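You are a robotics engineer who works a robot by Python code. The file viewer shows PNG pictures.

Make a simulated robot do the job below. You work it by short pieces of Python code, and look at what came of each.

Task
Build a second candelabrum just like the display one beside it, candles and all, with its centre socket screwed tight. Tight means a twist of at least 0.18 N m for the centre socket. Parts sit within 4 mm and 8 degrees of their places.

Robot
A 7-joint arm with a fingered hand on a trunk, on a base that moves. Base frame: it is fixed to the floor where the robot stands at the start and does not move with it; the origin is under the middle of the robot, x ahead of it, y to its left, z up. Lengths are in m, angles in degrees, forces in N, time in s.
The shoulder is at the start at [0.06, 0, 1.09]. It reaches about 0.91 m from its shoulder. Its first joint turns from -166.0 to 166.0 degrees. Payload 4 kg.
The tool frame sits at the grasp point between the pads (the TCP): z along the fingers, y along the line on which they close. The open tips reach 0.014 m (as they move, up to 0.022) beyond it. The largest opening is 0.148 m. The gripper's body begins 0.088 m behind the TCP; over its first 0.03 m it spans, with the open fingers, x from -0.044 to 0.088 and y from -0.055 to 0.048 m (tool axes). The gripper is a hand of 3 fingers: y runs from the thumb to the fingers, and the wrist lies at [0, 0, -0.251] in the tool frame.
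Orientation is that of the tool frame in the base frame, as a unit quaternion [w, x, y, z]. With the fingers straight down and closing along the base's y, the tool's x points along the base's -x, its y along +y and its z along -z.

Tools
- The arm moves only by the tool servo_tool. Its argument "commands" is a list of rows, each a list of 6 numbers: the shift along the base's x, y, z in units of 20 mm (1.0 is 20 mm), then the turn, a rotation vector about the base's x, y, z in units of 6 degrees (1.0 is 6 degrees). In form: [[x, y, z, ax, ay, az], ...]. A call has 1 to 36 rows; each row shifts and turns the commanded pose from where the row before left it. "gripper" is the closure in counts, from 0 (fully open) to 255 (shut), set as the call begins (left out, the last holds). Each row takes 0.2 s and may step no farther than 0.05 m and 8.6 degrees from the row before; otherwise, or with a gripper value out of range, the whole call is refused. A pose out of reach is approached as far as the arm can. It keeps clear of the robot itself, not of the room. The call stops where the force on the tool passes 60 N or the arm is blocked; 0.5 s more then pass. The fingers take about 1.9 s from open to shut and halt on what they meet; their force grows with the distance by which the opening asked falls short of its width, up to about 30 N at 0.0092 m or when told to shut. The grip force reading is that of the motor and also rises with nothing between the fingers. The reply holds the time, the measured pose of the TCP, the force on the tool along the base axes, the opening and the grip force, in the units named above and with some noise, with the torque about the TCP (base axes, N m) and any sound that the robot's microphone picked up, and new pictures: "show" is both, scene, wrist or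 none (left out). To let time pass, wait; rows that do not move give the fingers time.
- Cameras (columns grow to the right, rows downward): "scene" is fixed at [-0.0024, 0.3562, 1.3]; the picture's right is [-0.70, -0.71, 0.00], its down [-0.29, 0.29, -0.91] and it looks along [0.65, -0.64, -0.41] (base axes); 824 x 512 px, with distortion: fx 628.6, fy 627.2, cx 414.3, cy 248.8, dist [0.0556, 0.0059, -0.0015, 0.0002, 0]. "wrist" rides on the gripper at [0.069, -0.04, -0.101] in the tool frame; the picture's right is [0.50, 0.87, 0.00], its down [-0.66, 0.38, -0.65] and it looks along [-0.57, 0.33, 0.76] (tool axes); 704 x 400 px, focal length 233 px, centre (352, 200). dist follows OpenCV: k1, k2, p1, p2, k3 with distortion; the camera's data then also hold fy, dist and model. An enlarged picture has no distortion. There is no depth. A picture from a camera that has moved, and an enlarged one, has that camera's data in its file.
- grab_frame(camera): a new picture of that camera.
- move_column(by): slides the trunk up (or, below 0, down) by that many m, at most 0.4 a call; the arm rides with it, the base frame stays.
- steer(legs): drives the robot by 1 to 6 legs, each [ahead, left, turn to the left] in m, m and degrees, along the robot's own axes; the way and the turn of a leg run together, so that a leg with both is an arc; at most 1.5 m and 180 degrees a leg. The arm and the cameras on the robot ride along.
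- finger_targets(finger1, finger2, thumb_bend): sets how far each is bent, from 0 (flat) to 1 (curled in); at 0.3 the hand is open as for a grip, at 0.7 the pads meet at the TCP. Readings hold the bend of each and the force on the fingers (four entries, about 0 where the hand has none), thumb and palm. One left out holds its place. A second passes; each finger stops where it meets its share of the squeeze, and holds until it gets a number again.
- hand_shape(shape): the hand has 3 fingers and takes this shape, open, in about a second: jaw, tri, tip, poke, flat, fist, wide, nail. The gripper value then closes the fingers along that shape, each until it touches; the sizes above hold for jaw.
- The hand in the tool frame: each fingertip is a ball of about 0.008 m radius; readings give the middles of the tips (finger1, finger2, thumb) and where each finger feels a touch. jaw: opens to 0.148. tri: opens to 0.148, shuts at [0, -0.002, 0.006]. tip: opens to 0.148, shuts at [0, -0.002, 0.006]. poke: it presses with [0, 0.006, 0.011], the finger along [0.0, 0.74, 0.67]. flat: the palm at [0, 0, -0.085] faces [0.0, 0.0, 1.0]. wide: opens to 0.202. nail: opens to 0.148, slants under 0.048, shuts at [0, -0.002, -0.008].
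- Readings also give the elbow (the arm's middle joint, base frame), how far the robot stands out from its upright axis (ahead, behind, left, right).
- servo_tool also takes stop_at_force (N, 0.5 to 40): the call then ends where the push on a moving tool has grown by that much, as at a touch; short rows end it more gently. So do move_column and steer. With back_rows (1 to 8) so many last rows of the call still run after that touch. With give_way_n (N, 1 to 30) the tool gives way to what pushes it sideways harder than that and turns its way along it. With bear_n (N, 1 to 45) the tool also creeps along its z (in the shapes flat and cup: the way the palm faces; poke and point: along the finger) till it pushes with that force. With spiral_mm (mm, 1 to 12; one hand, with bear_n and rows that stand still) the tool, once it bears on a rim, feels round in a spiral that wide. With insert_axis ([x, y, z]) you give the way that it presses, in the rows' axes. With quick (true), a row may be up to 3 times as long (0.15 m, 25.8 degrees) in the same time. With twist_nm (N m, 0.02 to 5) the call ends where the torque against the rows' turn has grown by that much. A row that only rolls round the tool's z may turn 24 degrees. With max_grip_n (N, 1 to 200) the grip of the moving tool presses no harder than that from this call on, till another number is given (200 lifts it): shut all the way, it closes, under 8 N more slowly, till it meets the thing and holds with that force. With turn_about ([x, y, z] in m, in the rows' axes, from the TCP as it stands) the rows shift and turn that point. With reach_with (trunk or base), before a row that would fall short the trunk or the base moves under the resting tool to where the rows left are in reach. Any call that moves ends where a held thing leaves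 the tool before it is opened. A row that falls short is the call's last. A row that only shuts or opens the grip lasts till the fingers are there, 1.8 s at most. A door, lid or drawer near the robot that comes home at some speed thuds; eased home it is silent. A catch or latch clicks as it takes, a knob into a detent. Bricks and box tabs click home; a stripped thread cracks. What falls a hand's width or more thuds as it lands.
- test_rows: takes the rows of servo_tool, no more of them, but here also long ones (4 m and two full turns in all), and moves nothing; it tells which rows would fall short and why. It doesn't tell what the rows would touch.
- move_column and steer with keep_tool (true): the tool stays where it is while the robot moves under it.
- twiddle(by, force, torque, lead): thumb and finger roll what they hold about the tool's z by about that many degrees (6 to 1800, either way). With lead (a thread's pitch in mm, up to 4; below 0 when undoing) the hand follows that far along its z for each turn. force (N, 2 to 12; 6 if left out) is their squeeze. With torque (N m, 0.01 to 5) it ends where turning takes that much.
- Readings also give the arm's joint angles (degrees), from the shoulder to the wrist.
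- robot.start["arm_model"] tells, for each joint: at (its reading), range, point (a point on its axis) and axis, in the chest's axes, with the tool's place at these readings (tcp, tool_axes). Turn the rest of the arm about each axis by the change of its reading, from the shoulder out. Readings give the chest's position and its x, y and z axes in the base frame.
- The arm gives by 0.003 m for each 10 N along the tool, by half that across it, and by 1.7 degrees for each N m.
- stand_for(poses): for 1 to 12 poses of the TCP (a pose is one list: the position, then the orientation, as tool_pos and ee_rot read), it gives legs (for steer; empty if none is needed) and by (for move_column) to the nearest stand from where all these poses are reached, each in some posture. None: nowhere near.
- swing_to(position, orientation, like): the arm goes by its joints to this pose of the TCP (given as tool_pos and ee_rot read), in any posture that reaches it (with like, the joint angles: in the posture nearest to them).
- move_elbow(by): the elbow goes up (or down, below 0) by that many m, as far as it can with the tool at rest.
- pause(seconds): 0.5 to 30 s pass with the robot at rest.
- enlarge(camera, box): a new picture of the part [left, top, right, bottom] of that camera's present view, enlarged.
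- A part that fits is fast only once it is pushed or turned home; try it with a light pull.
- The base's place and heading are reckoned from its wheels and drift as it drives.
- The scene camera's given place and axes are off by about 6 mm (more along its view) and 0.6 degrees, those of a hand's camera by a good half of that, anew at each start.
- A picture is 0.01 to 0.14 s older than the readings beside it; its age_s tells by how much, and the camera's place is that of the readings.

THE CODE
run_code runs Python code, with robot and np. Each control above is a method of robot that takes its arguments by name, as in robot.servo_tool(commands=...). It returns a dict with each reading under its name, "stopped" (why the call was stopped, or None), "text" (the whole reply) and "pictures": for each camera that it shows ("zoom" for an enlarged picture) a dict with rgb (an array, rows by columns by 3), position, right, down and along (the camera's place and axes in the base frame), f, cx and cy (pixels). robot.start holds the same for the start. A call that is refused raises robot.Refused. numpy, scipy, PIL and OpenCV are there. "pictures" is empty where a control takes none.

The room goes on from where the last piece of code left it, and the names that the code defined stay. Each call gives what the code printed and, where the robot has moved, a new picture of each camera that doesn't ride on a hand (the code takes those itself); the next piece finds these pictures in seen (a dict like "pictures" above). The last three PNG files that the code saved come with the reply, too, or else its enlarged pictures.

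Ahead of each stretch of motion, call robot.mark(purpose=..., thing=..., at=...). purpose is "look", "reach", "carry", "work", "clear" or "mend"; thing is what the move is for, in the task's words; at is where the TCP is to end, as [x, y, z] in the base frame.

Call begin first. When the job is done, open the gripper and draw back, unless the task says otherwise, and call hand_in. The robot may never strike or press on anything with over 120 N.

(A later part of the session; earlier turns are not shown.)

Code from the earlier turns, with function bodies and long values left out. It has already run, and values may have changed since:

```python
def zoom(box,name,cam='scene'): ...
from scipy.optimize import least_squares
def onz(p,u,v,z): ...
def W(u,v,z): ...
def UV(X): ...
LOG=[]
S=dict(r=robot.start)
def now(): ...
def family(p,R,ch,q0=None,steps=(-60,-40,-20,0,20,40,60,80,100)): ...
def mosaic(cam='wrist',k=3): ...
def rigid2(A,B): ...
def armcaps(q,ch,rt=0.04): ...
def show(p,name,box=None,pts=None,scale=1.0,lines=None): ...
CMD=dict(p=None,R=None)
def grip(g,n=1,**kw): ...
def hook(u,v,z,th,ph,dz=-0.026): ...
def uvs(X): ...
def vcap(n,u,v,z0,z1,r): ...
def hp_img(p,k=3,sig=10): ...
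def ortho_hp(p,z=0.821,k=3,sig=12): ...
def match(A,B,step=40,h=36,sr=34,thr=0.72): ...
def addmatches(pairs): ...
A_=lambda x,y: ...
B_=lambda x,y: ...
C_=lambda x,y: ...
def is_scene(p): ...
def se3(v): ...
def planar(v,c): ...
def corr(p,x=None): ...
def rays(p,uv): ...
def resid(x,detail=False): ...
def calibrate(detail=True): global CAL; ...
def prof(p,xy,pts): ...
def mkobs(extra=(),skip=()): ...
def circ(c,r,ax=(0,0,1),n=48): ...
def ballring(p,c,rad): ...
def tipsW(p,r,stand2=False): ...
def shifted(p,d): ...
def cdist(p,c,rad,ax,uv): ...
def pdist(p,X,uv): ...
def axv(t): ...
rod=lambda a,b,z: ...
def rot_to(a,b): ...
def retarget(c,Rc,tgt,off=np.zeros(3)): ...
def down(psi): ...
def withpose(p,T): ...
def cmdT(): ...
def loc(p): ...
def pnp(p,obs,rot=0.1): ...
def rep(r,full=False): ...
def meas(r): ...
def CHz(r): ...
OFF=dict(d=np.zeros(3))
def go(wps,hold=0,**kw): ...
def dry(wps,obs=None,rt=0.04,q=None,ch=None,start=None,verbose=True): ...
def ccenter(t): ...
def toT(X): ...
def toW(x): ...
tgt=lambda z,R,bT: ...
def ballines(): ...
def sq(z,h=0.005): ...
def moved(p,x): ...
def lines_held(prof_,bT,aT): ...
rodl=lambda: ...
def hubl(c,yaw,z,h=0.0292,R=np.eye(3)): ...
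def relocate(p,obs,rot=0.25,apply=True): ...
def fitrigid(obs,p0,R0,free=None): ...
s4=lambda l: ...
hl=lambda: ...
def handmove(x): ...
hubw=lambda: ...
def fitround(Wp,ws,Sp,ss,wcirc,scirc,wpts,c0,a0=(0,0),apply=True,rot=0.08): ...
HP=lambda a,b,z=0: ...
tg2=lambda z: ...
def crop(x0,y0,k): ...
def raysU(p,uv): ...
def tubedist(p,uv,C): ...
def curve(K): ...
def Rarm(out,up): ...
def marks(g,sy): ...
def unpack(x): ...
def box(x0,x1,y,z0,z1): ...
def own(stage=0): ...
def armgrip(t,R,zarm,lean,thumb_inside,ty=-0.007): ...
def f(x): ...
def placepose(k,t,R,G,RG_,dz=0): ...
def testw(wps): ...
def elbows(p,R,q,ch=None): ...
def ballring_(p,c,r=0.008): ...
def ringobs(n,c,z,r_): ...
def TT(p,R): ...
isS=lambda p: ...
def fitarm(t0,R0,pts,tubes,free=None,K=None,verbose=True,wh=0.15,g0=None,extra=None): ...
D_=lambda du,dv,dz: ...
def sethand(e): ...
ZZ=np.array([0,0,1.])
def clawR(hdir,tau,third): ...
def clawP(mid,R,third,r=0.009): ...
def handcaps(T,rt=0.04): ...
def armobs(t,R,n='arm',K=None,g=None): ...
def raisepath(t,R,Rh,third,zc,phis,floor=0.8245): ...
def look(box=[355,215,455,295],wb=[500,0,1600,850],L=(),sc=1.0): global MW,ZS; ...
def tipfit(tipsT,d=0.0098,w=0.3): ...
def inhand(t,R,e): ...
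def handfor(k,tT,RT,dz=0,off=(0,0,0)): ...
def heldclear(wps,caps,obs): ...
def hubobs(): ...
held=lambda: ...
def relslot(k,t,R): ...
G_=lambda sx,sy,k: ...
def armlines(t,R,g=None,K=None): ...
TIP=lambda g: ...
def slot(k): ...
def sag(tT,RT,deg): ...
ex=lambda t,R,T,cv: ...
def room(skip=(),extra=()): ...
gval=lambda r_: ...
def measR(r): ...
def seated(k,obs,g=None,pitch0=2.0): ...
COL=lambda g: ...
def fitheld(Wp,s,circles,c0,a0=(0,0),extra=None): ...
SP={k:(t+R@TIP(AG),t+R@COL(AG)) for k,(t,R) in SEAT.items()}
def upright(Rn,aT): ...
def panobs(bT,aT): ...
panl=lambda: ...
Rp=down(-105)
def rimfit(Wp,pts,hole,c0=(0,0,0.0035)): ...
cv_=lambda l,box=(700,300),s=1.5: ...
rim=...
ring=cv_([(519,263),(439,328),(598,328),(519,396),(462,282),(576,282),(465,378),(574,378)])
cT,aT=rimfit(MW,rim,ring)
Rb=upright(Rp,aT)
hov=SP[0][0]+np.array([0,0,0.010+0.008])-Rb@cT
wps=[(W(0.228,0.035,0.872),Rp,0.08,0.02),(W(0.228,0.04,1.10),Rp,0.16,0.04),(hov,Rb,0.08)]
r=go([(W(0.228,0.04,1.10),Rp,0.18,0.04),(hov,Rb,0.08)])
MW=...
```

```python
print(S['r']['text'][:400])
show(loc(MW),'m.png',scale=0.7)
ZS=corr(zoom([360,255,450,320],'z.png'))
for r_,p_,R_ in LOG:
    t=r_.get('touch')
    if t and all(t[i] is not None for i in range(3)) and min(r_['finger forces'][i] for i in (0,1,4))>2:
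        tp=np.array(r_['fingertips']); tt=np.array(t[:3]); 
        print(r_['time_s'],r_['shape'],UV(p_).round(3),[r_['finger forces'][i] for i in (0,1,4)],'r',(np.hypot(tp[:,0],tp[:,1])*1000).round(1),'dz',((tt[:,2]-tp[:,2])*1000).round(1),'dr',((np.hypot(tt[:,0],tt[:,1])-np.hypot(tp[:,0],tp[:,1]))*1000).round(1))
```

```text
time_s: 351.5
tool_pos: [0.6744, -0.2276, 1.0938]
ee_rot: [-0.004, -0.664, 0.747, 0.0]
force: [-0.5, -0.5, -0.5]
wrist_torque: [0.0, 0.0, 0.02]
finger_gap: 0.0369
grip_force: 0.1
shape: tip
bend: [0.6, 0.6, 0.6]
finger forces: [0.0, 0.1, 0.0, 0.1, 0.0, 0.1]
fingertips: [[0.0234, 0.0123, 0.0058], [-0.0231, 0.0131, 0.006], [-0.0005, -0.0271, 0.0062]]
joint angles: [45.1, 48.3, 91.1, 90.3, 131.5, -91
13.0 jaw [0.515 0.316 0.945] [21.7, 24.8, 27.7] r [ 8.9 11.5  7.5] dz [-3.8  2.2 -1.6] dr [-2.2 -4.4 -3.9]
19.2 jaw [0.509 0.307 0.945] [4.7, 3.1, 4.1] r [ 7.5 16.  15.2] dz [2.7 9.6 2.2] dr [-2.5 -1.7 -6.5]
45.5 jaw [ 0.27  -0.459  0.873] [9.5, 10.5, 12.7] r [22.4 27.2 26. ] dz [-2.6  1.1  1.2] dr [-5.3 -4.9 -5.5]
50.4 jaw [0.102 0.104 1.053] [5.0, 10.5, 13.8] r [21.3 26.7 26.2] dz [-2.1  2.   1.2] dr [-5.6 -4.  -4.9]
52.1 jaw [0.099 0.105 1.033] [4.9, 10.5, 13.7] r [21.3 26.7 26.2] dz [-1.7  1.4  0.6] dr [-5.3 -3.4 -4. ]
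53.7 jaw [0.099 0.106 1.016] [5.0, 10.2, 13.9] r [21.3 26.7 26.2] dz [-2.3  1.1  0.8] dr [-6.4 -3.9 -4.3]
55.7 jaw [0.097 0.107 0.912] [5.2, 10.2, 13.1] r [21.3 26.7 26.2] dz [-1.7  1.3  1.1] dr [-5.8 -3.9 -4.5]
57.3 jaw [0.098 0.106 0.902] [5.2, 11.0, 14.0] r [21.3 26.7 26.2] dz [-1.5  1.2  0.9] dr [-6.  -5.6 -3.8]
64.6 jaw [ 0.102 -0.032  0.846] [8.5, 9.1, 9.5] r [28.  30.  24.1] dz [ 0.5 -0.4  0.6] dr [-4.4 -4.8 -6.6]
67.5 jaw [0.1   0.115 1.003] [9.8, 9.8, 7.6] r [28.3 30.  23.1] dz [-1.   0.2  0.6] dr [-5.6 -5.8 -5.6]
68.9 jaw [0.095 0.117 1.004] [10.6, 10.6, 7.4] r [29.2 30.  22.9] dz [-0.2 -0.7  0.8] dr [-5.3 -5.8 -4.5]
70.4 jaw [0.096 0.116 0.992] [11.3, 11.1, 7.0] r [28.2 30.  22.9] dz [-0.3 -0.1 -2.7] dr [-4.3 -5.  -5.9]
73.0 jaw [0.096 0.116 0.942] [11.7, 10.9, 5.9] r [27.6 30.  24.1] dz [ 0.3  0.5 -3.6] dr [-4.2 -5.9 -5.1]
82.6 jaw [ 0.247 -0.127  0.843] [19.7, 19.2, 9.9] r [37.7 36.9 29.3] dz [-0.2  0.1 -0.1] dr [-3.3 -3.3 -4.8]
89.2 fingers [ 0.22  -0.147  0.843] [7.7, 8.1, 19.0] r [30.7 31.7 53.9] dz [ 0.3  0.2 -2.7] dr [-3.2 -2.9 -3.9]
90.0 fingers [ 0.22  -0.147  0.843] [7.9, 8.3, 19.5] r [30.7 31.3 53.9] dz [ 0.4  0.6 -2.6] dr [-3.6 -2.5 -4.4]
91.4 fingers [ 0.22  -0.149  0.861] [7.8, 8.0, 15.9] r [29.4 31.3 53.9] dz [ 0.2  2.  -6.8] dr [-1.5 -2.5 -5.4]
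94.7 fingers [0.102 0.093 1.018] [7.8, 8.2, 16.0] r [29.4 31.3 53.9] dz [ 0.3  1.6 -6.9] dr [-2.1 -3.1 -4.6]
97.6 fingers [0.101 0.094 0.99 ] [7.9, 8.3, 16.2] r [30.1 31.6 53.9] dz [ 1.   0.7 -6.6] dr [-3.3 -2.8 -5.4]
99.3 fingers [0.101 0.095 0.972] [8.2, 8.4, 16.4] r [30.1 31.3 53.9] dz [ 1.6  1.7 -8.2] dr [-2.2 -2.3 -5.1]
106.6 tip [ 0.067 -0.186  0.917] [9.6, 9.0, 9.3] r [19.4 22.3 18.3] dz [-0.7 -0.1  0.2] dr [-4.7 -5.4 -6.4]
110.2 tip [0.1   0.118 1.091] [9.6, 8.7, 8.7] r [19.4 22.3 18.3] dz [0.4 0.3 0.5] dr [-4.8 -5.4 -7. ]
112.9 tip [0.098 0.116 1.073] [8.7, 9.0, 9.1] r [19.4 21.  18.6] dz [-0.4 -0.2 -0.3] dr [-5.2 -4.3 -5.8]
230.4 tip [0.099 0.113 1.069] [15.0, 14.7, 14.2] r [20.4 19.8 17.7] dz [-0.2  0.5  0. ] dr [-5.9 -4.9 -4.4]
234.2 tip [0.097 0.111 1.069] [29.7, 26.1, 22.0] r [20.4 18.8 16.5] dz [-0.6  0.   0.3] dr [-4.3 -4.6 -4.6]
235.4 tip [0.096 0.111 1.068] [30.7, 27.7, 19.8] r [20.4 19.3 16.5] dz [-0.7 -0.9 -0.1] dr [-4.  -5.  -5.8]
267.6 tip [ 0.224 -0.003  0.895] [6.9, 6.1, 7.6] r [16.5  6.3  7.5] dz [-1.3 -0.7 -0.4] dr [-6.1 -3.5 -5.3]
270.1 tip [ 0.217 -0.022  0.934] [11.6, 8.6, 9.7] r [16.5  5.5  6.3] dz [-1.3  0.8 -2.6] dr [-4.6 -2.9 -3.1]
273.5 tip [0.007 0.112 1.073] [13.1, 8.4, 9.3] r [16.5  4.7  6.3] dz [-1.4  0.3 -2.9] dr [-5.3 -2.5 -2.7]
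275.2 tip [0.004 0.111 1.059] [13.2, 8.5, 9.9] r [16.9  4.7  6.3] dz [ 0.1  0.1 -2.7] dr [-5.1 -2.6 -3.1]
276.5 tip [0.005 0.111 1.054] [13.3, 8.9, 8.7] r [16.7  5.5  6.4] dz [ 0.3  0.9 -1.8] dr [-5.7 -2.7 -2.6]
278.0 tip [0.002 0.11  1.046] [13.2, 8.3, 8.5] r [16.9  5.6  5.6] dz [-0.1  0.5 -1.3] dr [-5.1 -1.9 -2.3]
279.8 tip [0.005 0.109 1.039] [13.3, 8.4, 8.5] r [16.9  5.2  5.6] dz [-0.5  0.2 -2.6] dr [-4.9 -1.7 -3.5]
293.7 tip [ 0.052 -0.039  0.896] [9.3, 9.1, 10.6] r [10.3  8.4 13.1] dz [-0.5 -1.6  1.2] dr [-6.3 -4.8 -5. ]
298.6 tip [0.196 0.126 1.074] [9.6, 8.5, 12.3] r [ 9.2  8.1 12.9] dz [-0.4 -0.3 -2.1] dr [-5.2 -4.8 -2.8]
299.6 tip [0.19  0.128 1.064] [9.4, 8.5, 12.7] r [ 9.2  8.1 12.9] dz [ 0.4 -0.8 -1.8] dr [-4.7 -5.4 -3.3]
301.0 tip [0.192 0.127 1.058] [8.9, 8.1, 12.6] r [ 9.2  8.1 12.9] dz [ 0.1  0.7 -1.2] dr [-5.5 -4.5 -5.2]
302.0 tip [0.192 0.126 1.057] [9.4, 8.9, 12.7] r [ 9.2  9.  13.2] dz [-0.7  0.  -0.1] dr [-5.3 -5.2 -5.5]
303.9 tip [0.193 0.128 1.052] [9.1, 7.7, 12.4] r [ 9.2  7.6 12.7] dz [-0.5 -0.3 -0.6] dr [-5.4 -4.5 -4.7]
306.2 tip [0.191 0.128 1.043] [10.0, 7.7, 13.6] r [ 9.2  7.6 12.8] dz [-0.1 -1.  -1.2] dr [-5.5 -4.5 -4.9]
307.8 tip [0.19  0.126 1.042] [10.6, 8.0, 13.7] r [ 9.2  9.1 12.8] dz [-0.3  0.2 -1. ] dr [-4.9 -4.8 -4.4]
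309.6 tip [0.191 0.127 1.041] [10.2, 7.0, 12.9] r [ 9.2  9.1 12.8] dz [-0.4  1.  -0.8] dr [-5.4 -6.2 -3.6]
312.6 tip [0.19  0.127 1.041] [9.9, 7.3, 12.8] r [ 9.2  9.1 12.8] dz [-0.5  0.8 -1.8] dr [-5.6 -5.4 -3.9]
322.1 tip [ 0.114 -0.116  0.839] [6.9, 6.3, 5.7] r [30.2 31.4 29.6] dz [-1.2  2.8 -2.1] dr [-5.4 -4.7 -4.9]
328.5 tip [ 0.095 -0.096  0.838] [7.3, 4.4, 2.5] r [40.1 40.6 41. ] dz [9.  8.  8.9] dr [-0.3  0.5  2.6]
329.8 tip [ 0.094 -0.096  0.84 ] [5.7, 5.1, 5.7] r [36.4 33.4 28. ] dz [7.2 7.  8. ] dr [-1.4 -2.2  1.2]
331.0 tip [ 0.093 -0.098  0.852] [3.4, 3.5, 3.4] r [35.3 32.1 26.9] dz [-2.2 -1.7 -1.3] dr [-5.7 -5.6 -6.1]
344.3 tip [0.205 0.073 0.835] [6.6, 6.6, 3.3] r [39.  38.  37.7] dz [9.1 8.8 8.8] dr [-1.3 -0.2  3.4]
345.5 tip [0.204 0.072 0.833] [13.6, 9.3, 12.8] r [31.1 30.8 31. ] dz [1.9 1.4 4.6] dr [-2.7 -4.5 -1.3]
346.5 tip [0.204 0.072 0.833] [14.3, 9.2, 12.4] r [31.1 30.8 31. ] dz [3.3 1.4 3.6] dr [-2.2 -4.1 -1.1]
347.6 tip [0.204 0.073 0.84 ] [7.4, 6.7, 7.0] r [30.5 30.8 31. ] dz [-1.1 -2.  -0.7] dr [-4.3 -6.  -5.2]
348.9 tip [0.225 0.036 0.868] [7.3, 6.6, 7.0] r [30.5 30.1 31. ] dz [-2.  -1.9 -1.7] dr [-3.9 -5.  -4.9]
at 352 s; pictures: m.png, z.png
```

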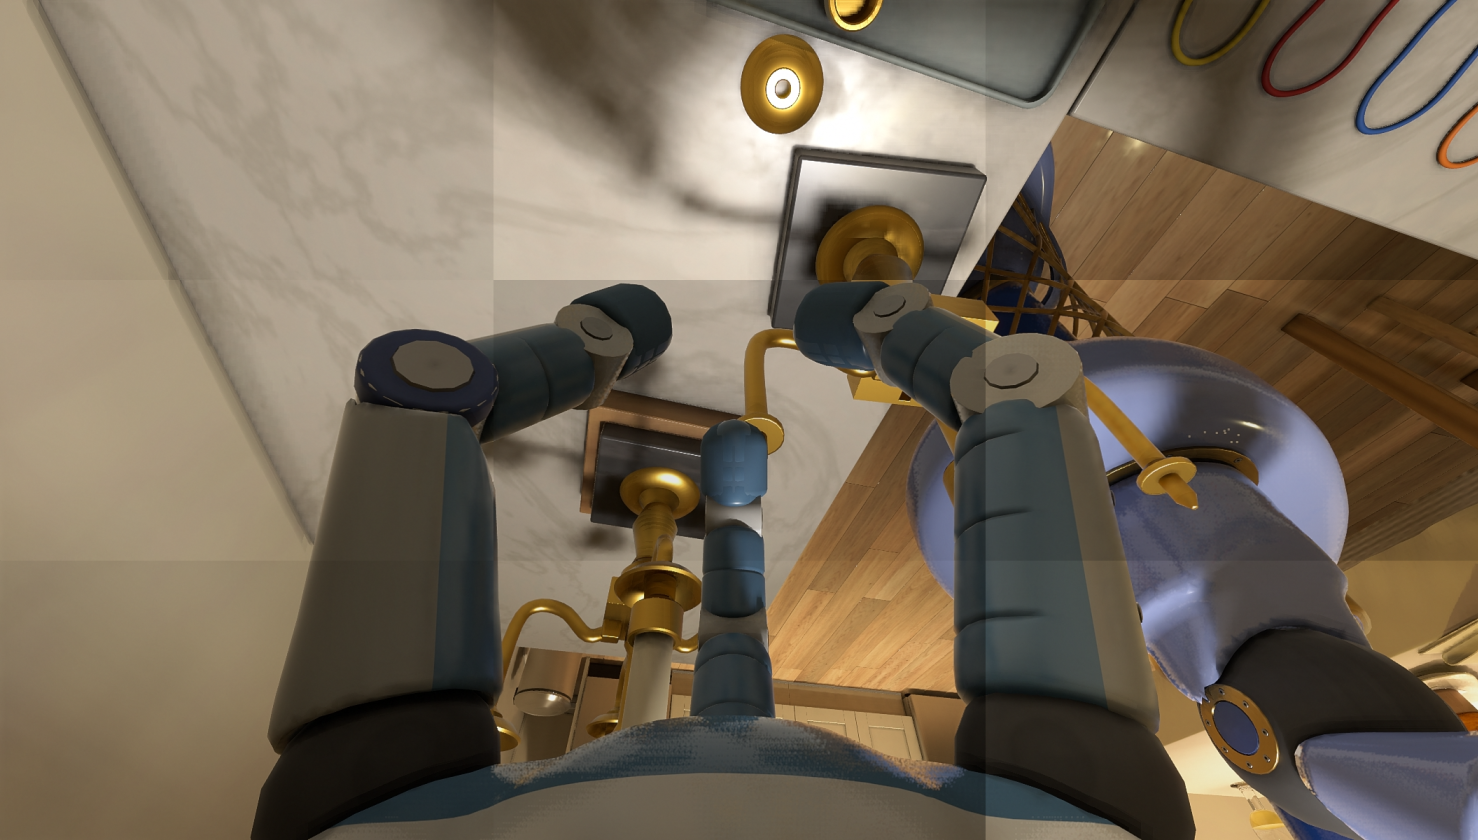

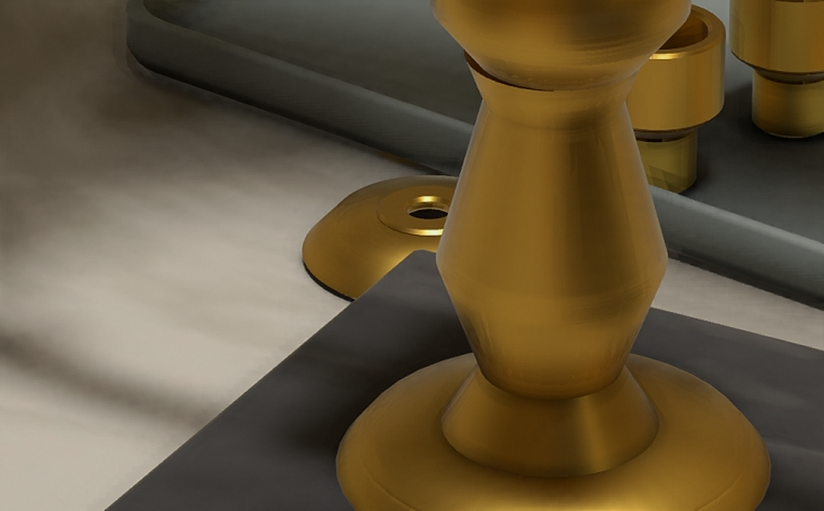

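```python
w=loc(MW)
zw=robot.enlarge(camera='wrist',box=[330,0,420,80])['pictures']['zoom']; zw=loc(zw); show(zw,'m.png',scale=1.5)
Z1=corr(zoom([385,270,425,300],'z.png'))
Z2=corr(zoom([45,225,125,280],'z2.png'))
print(zw['rgb'].shape,Z1['rgb'].shape,Z1['f'],Z2['f'])
```

```text
(400, 704, 3) (511, 824, 3) 9747.7 5889.8
at 352 s; pictures: m.png, z.png, z2.png
```

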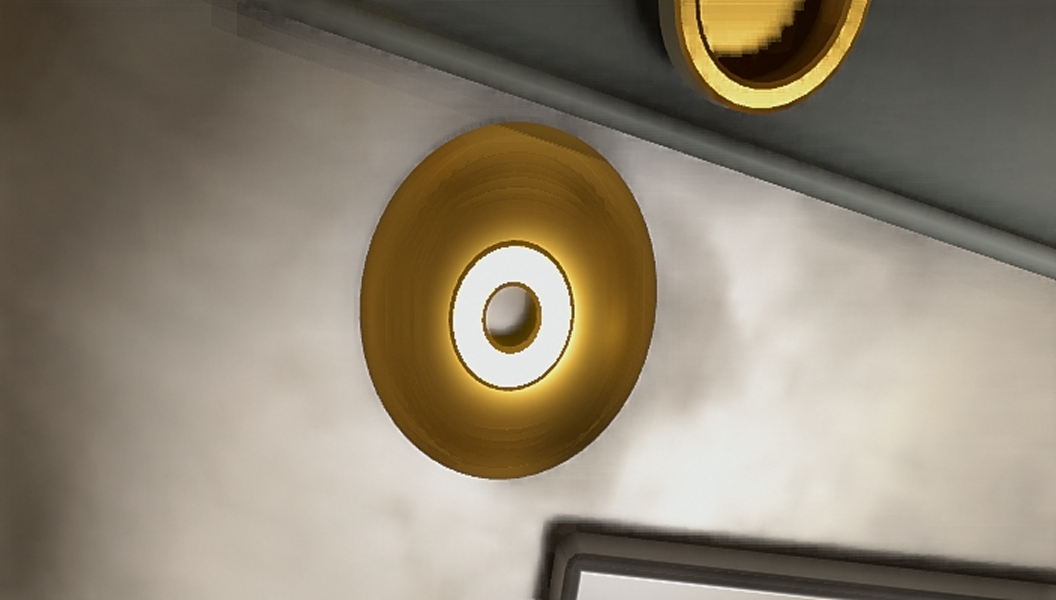

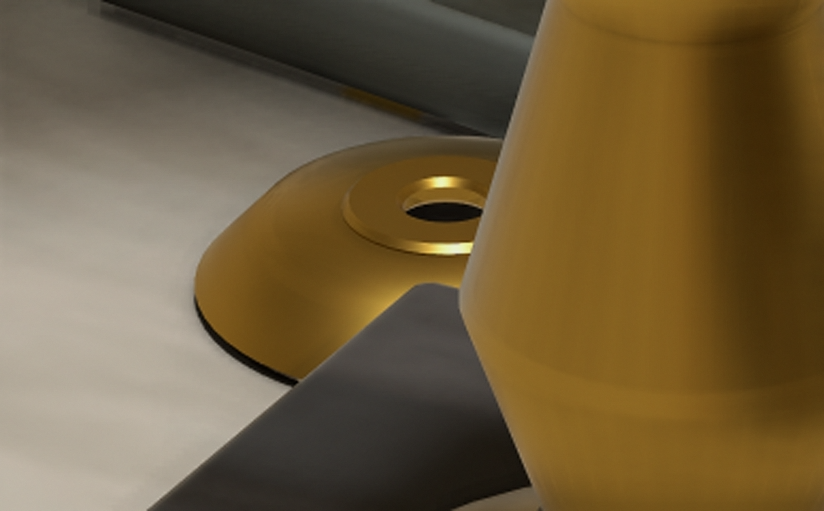

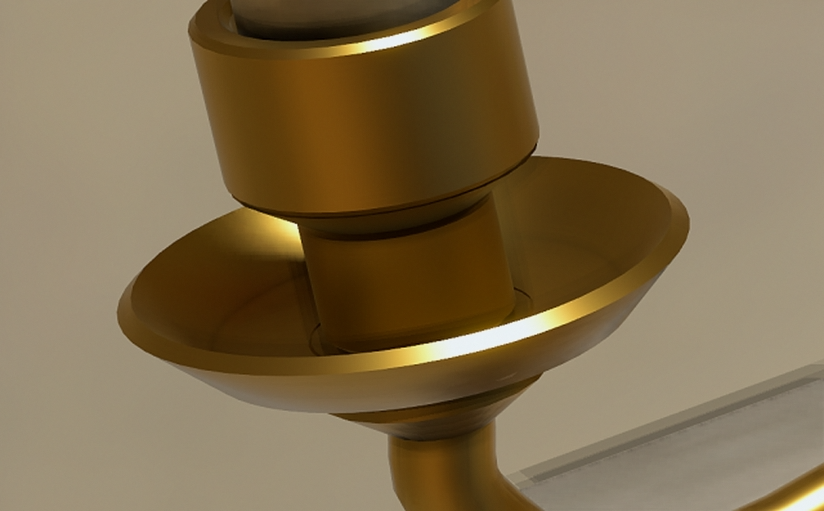

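```python
wr=np.array([(361,300),(380,210),(430,146),(520,121),(600,148),(645,215),(657,290),(630,390),(570,458),(500,479),(430,455),(378,385)])/1.5
wt=np.array([(449,318),(470,260),(515,240),(560,268),(575,312),(555,368),(508,391),(465,365)])/1.5
sr=np.array([(194,285),(198,305),(215,332),(250,360),(295,381)]); st=np.array([(343,210),(350,228),(375,243),(410,252),(450,255),(365,182)])
def f(x):
    c=x[:2]; o=[cdist(zw,np.r_[c+x[5:7],x[2]],0.0264,ZZ,wr),cdist(zw,np.r_[c+x[5:7],x[3]],x[4],ZZ,wt),cdist(Z1,np.r_[c,x[2]],0.0264,ZZ,sr),cdist(Z1,np.r_[c,x[3]],x[4],ZZ,st),x[5:7]*0.1,[(x[2]-0.8225)*0.3]]
    return np.concatenate(o)*1000
rr=least_squares(f,np.r_[W(0.195,0.027,0)[:2],0.8225,0.831,0.0105,0,0],x_scale=0.001); print(UV(np.r_[rr.x[:2],0]),rr.x[2:].round(4),rr.fun.round(1))
cF=np.r_[rr.x[:2],0.821]
for px in [(240,15),(600,125),(1050,278)]: print('rim outer',UV(onz(zw,px[0]/1.5,px[1]/1.5,0.832)).round(4))
for px in [(100,3),(450,130)]: print('tray foot',UV(onz(Z1,px[0],px[1],0.821)).round(4))
print('base corner',UV(onz(zw,555/1.5,523/1.5,0.823)).round(4))
ZT=corr(zoom([360,225,460,295],'z.png'))
```

```text
[0.1913 0.0318 0.    ] [ 0.8229  0.8319  0.0109  0.0026 -0.0022] [-0.2  0.5  0.8 -0.3  0.4  0.2 -0.  -0.2  0.2  0.3 -0.1 -0.6  0.1  0.1 -0.2 -0.5  0.1  0.4  0.4 -0.2  0.1 -0.  -0.1 -0.   0.   0.   0.2  0.  -0.1 -0.1 -0.3
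  0.3 -0.2  0.1]
rim outer [0.2479 0.0025 0.832 ]
rim outer [0.1878 0.0006 0.832 ]
rim outer [0.1057 0.0001 0.832 ]
tray foot [ 0.2656 -0.0009  0.821 ]
tray foot [0.2155 0.     0.821 ]
base corner [0.1742 0.0593 0.823 ]
at 352 s; pictures: z.png
```

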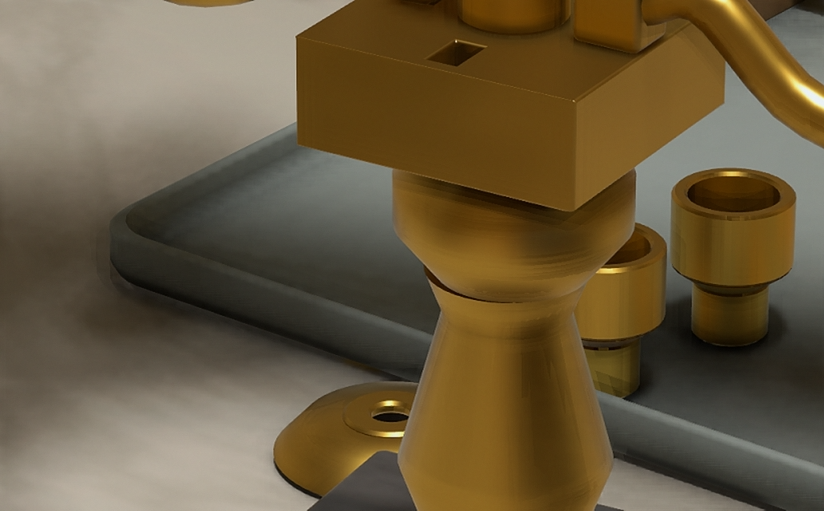

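```python
robot.mark(purpose='mend',thing='upside-down drip pan',at=[float(x) for x in cF+np.array([0,0,0.02])])
r=robot.hand_shape(shape='nail'); rep(r); print(r['bend'])
r=grip(gval(0.036),n=1,max_grip_n=20); print(r['bend'])
ZS=corr(zoom([345,90,425,150],'z.png')); MW=mosaic(); show(MW,'m.png',box=[600,250,1600,950],scale=1.2)
```

```text
t 352.6 stop  | uv [0.2141 0.0703 1.0939] F [-0.2, 0.2, 0.8] T [0.02, 0.01, -0.01] gap 0.138 grip 0.0 ff [0.1, 0.1, 0.0, 0.0] 
  q [45.1, 48.3, 91.1, 90.4, 131.5, -91.0, 32.3] tips [[0.0697, 0.0398, 0.0065], [-0.0682, 0.039, 0.0078], [-0.0001, -0.08, 0.0063]] touch None
[0.31, 0.32, 0.33]
t 355.2 stop  | uv [0.2141 0.0703 1.0939] F [-0.07, -0.04, 0.03] T [-0.04, -0.03, -0.02] gap 0.0556 grip 0.1 ff [0.0, 0.1, 0.1, 0.0] 
  q [45.1, 48.3, 91.1, 90.4, 131.5, -91.0, 32.3] tips [[0.0306, 0.017, -0.0039], [-0.0314, 0.0181, -0.0037], [0.0002, -0.036, -0.0033]] touch None
[0.57, 0.57, 0.46]
at 355 s; pictures: scene, z.png, m.png
```

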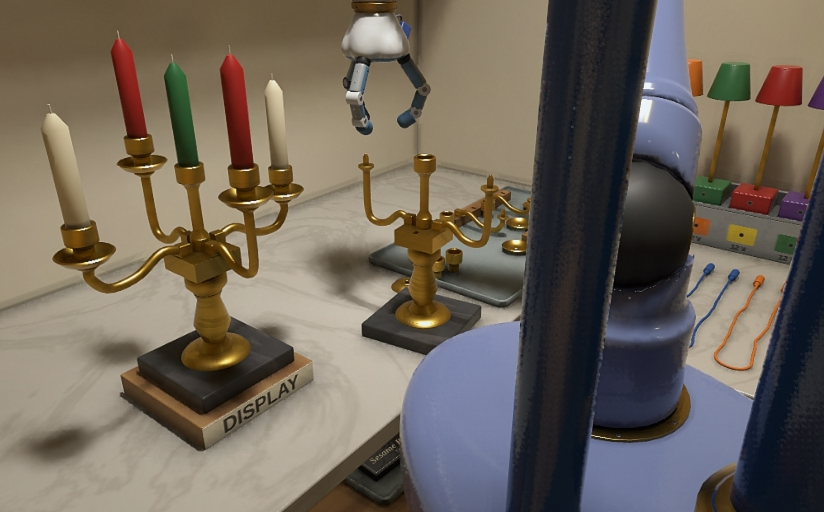

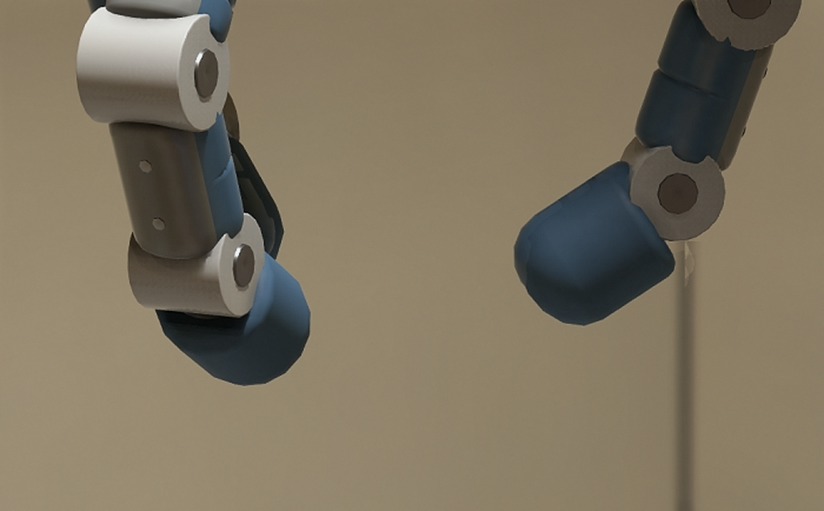

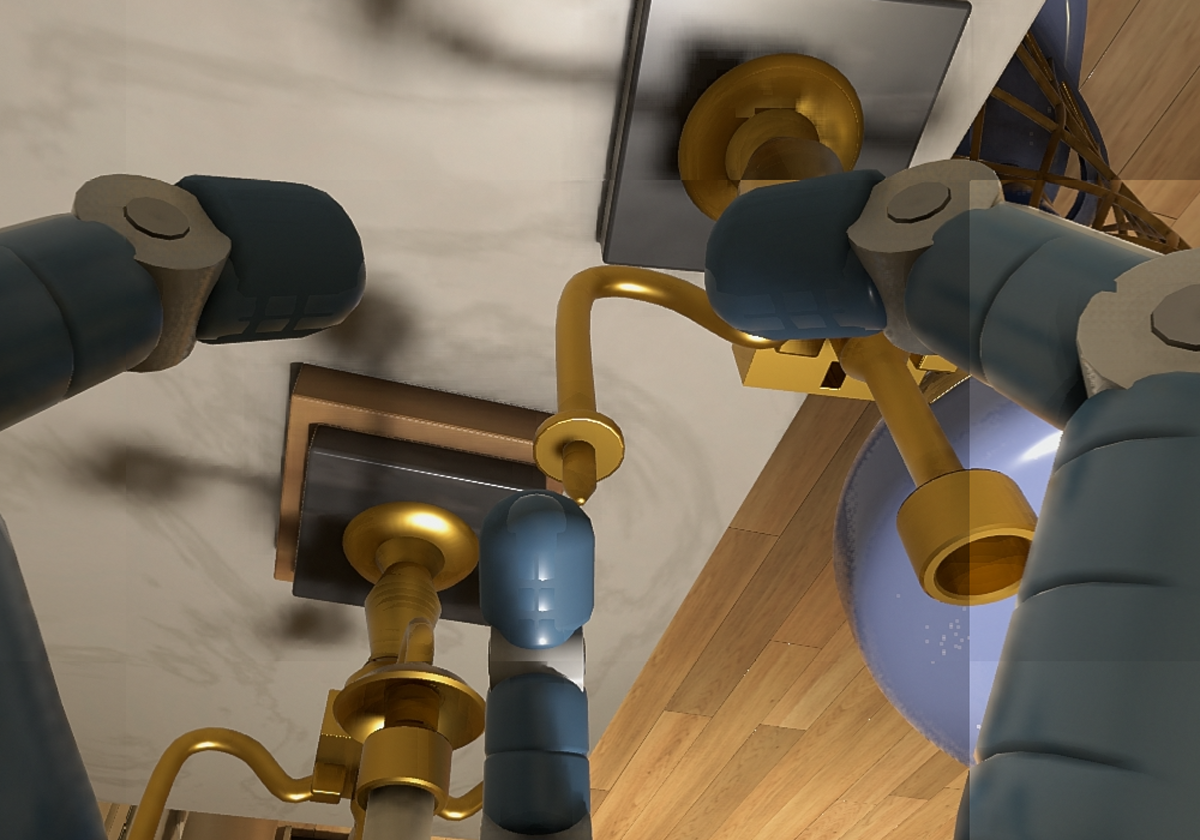

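```python
Rp=down(-111.5)
hv=np.r_[cF[:2],0.845]
wps=[(W(0.228,0.028,1.04),Rp,0.2,0.03),(W(0.222,0.028,0.92),Rp,0.2,0.03),(hv+np.array([0,0,0.02]),Rp,0.12,0.015),(hv,Rp,0.08)]
dry(wps,room(),rt=0.045)
r=go(wps,gripper=gval(0.024)); print(r['bend'])
MW,ZS=look(box=[365,255,445,315],wb=[600,250,1600,950],sc=1.2,L=[circ(np.r_[cF[:2],0.8229],0.0264),circ(np.r_[cF[:2],0.8319],0.0109)])
```

```text
rows 10 ikerr 0.0000 clear 0.0051 ('f1', 'sA') q_end [ 47.  65.  70. 108. 110. -65.  45.] elbow [-0.094 -0.057  1.224] margin [117.  53.  57.  39.  33.  25. 127.] maxstep 4.0
 test: every row is in reach
t 357.7 stop  | uv [0.1904 0.0323 0.8417] F [0.5, -0.3, -0.6] T [0.0, -0.02, -0.01] gap 0.0315 grip 0.0 ff [0.0, 0.0, 0.0, 0.0] 
  q [46.2, 64.6, 69.1, 108.5, 109.6, -63.9, 45.8] tips [[0.0208, 0.0122, -0.0081], [-0.0209, 0.0126, -0.0078], [-0.0006, -0.0235, -0.008]] touch None
  cmd-meas mm [1.1 0.1 3.8] deg [-0.27 -0.05 -0.09]
[0.66, 0.66, 0.54]
at 358 s; pictures: scene, m.png, z.png
```

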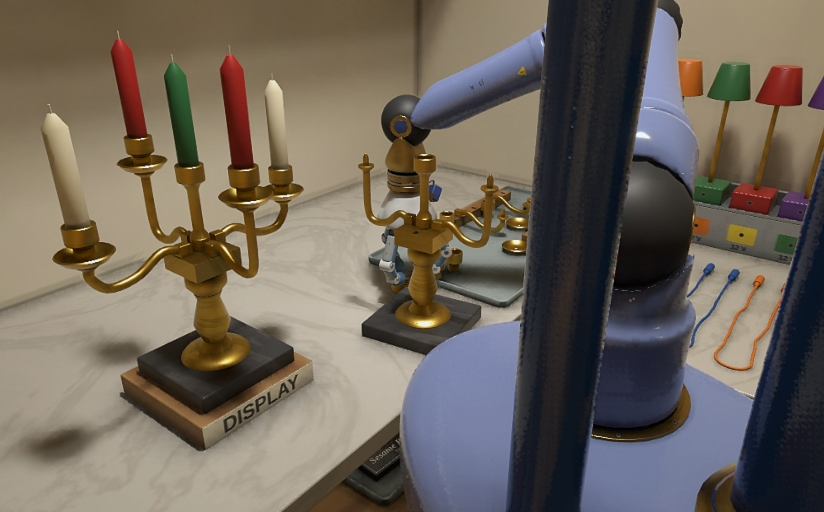

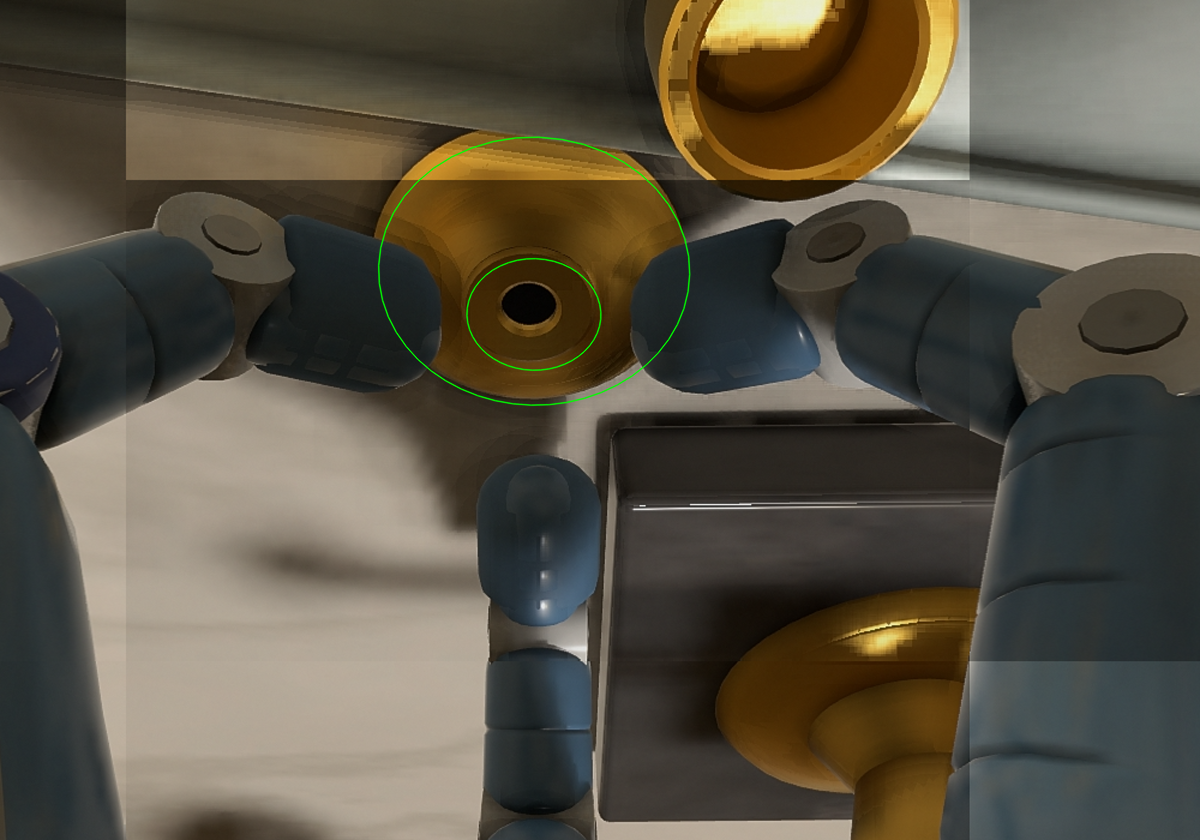

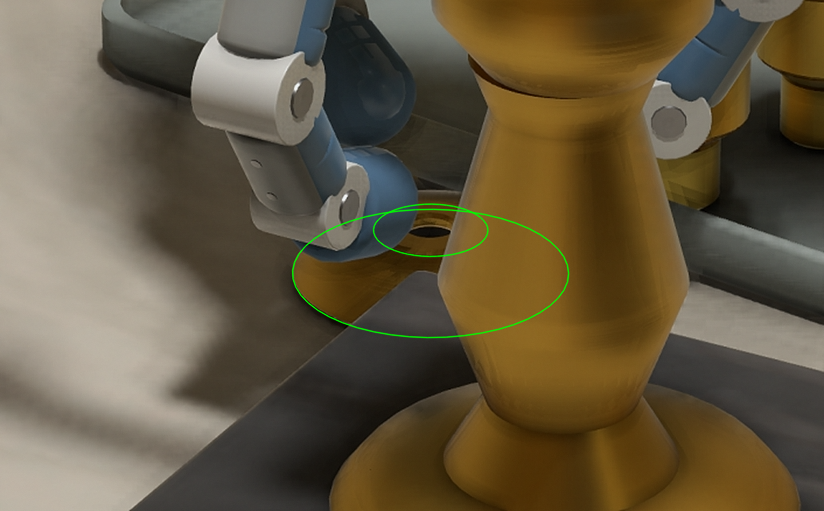

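```python
r=go([(np.r_[(cF+D_(0.002,0.002,0))[:2],0.826],Rp,0.025)],stop_at_force=2.0); print(r['bend'],r['force'])
MW=mosaic(); show(loc(MW),'m.png',box=[600,250,1600,950],scale=1.2)
```

```text
t 359.3 stop stopped in row 4: the force on the tool changed by as much as was asked; the commanded pos | uv [0.1918 0.0357 0.8283] F [0.2, -0.1, 1.2] T [-0.02, 0.02, -0.01] gap 0.0321 grip 0.0 ff [1.7, 0.0, 0.2, 0.0] 
  q [45.0, 65.4, 67.4, 108.6, 108.4, -62.4, 47.0] tips [[0.0208, 0.0122, -0.0081], [-0.0209, 0.0126, -0.0078], [-0.0006, -0.0235, -0.008]] touch [[0.0194, 0.0055, -0.0008], None, None]
  stopped at [0.1929 0.0333 0.8305] short of the end by mm [ 0.4  0.5 -4.5]
[0.67, 0.66, 0.54] [0.2, -0.1, 1.2]
at 359 s; pictures: scene, m.png
```

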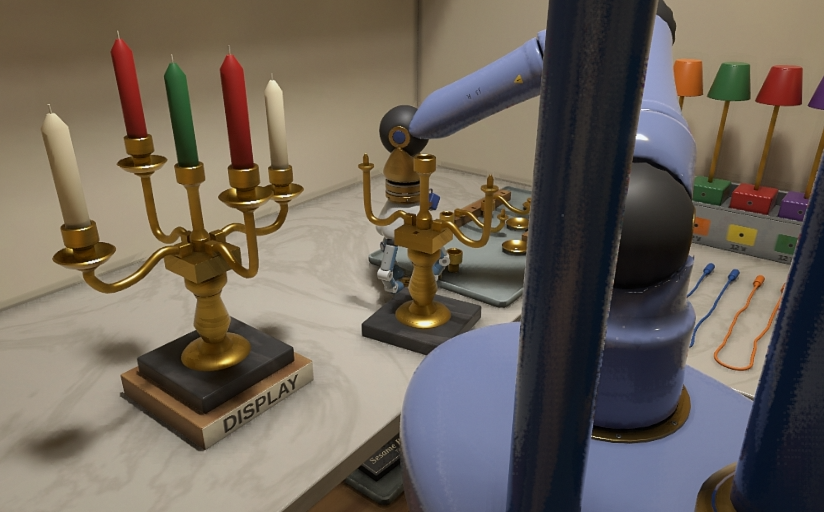

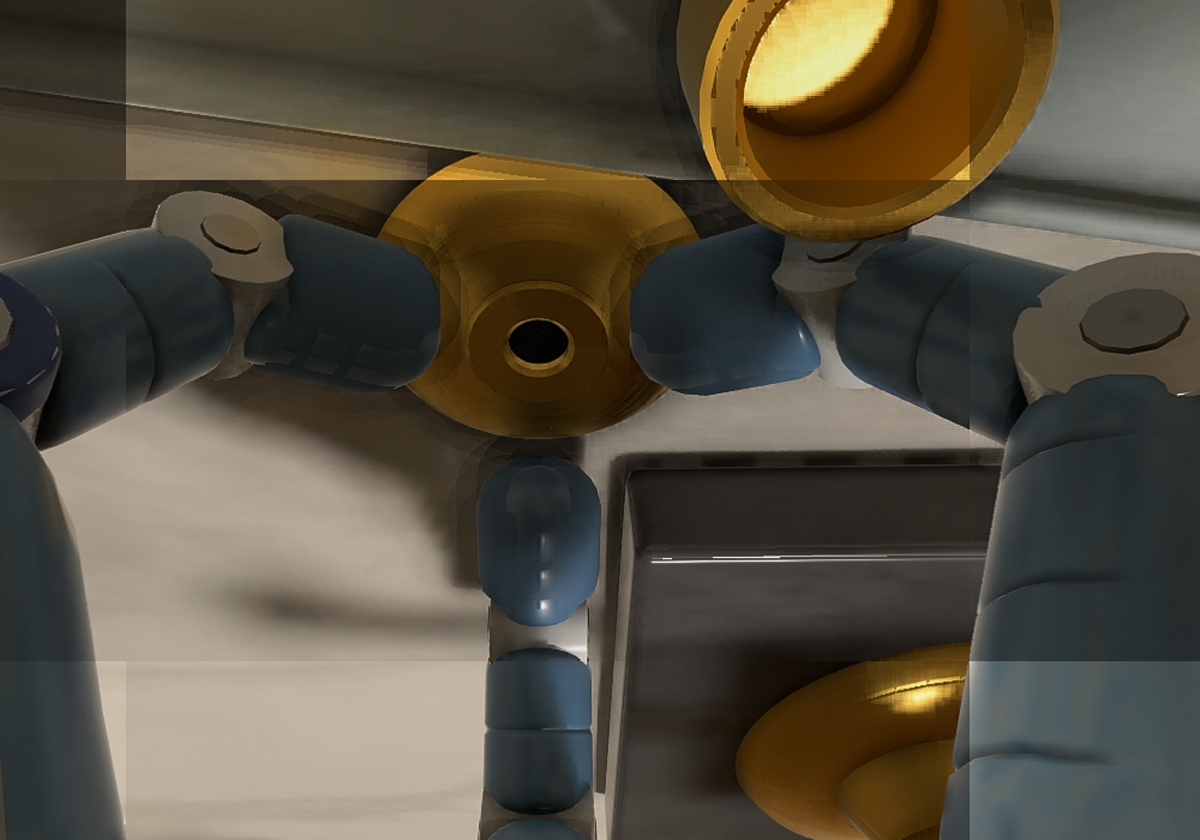

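```python
CMD['p']=meas(S['r'])+OFF['d']
tg=np.r_[W(0.238,0.052,0)[:2],CMD['p'][2]-0.001]
r=go([(tg,Rp,0.05)]); print(r['bend'],r['force'])
MW,ZS=look(box=[345,250,425,310],wb=[600,250,1600,950],sc=1.2,L=[circ(np.r_[tg[:2],0.8229],0.0264),circ(np.r_[tg[:2],0.8319],0.0109)])
```

```text
t 360.7 stop  | uv [0.2353 0.0525 0.8284] F [0.0, -0.7, 2.9] T [-0.05, 0.05, 0.02] gap 0.0318 grip 0.1 ff [3.5, 0.0, 0.1, 0.0] 
  q [37.3, 67.4, 66.6, 100.6, 109.8, -64.8, 46.9] tips [[0.0201, 0.0107, -0.0074], [-0.0209, 0.0126, -0.0078], [-0.0006, -0.0235, -0.008]] touch [[0.0187, 0.0049, 0.0], None, None]
  cmd-meas mm [2.9 0.5 1.7] deg [-0.35  0.06 -0.05]
[0.67, 0.66, 0.54] [0.0, -0.7, 2.9]
at 361 s; pictures: scene, m.png, z.png
```

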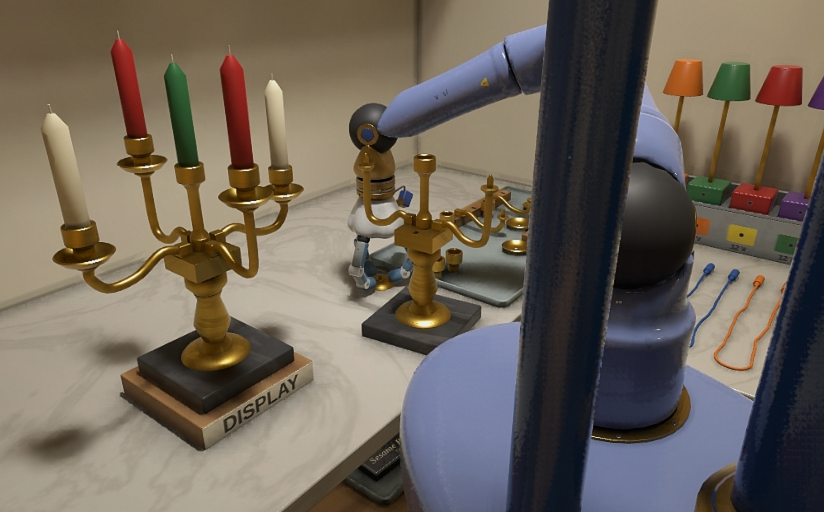

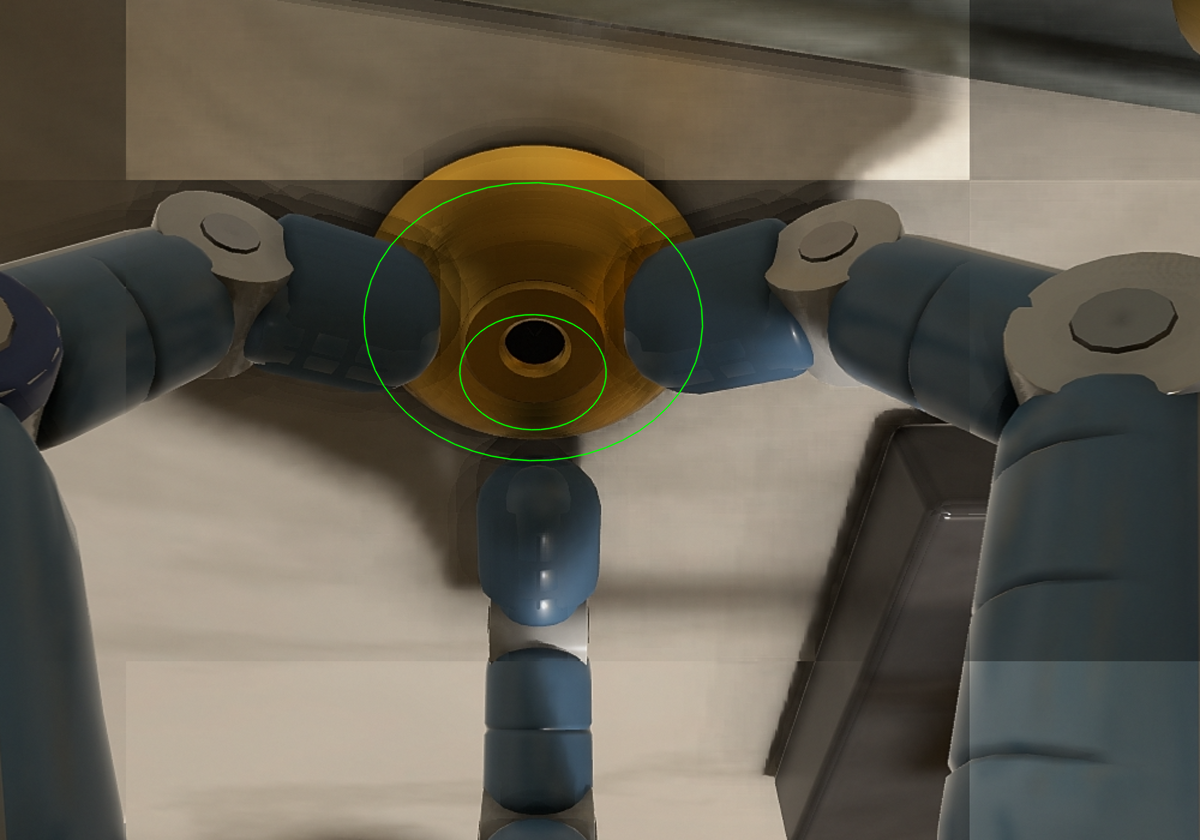

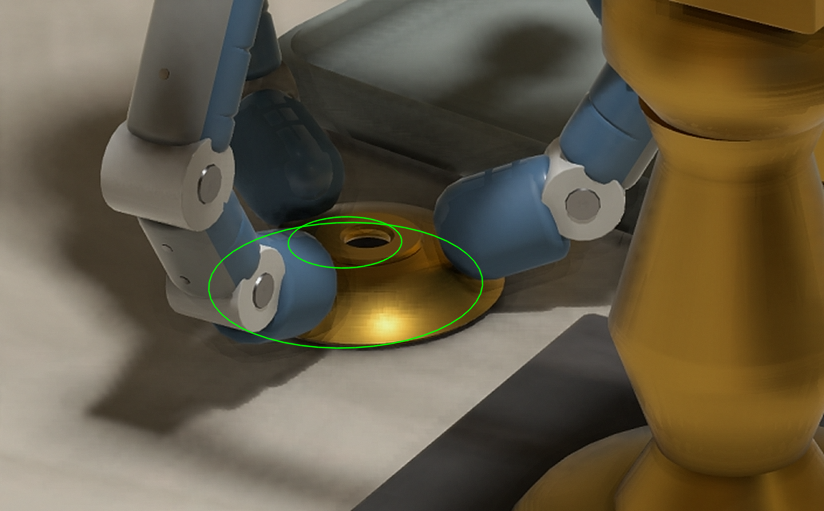

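```python
w=loc(MW); c6=lambda l:np.array(l,float)/1.2+np.array([600,250])
wr=c6([(535,145),(460,160),(400,203),(610,160),(670,203),(535,439),(460,425),(420,400),(610,425),(655,398)]); wt=c6([(535,281),(466,340),(604,340),(485,298),(585,298)])
f=lambda x:np.r_[cdist(w,x[:3],0.0264,ZZ,wr),cdist(w,x[:3]+ZZ*0.009,0.0109,ZZ,wt)]*1000
rr=least_squares(f,np.r_[CMD['p'][:2],0.8229],x_scale=0.001); cF=rr.x.copy(); print(UV(cF),toT(cF),rr.fun.round(1))
zc=cF[2]-0.0019
r=go([(np.r_[cF[:2],CMD['p'][2]+0.004],Rp,0.01)],gripper=gval(0.036),hold=2); print(r['bend'])
r=go([(np.r_[cF[:2],zc+0.0035],Rp,0.02)],stop_at_force=4.0); print(r['bend'],r['force'])
MW,ZS=look(box=[345,250,425,310],wb=[600,250,1600,950],sc=1.2,L=[circ(cF,0.0264)])
```

```text
[0.2383 0.0472 0.8221] [ 0.0043 -0.0021  0.0076] [ 0.2  0.1 -0.2  0.2 -0.1  0.2  0.3  0.   0.1 -0.   0.2 -0.8 -0.8 -0.   0. ]
t 362.1 stop  | uv [0.2359 0.0473 0.8301] F [0.06, 0.27, -0.32] T [-0.01, 0.0, 0.0] gap 0.0555 grip 0.0 ff [0.0, 0.0, 0.0, 0.1] 
  q [37.9, 67.3, 66.8, 100.3, 110.1, -64.8, 46.1] tips [[0.0311, 0.0182, -0.0039], [-0.0312, 0.0181, -0.0048], [-0.0004, -0.0357, -0.0041]] touch None
  cmd-meas mm [2.4 0.  3.9] deg [-0.27  0.03 -0.24]
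[0.57, 0.57, 0.46]
t 363.4 stop stopped in row 3: the force on the tool changed by as much as was asked; the commanded pos | uv [0.2366 0.0473 0.8243] F [0.6, 0.1, 1.5] T [-0.01, -0.07, 0.03] gap 0.0553 grip 0.2 ff [0.0, 0.0, 1.5, 0.0] 
  q [37.5, 67.7, 66.2, 100.1, 109.7, -64.2, 46.2] tips [[0.0311, 0.0182, -0.0039], [-0.0312, 0.0181, -0.0048], [-0.0004, -0.0357, -0.0041]] touch [None, None, [-0.0009, -0.0339, 0.0051]]
  stopped at [0.2383 0.0472 0.828 ] short of the end by mm [ 0.   0.  -4.2]
[0.57, 0.57, 0.46] [0.6, 0.1, 1.5]
at 363 s; pictures: scene, m.png, z.png
```

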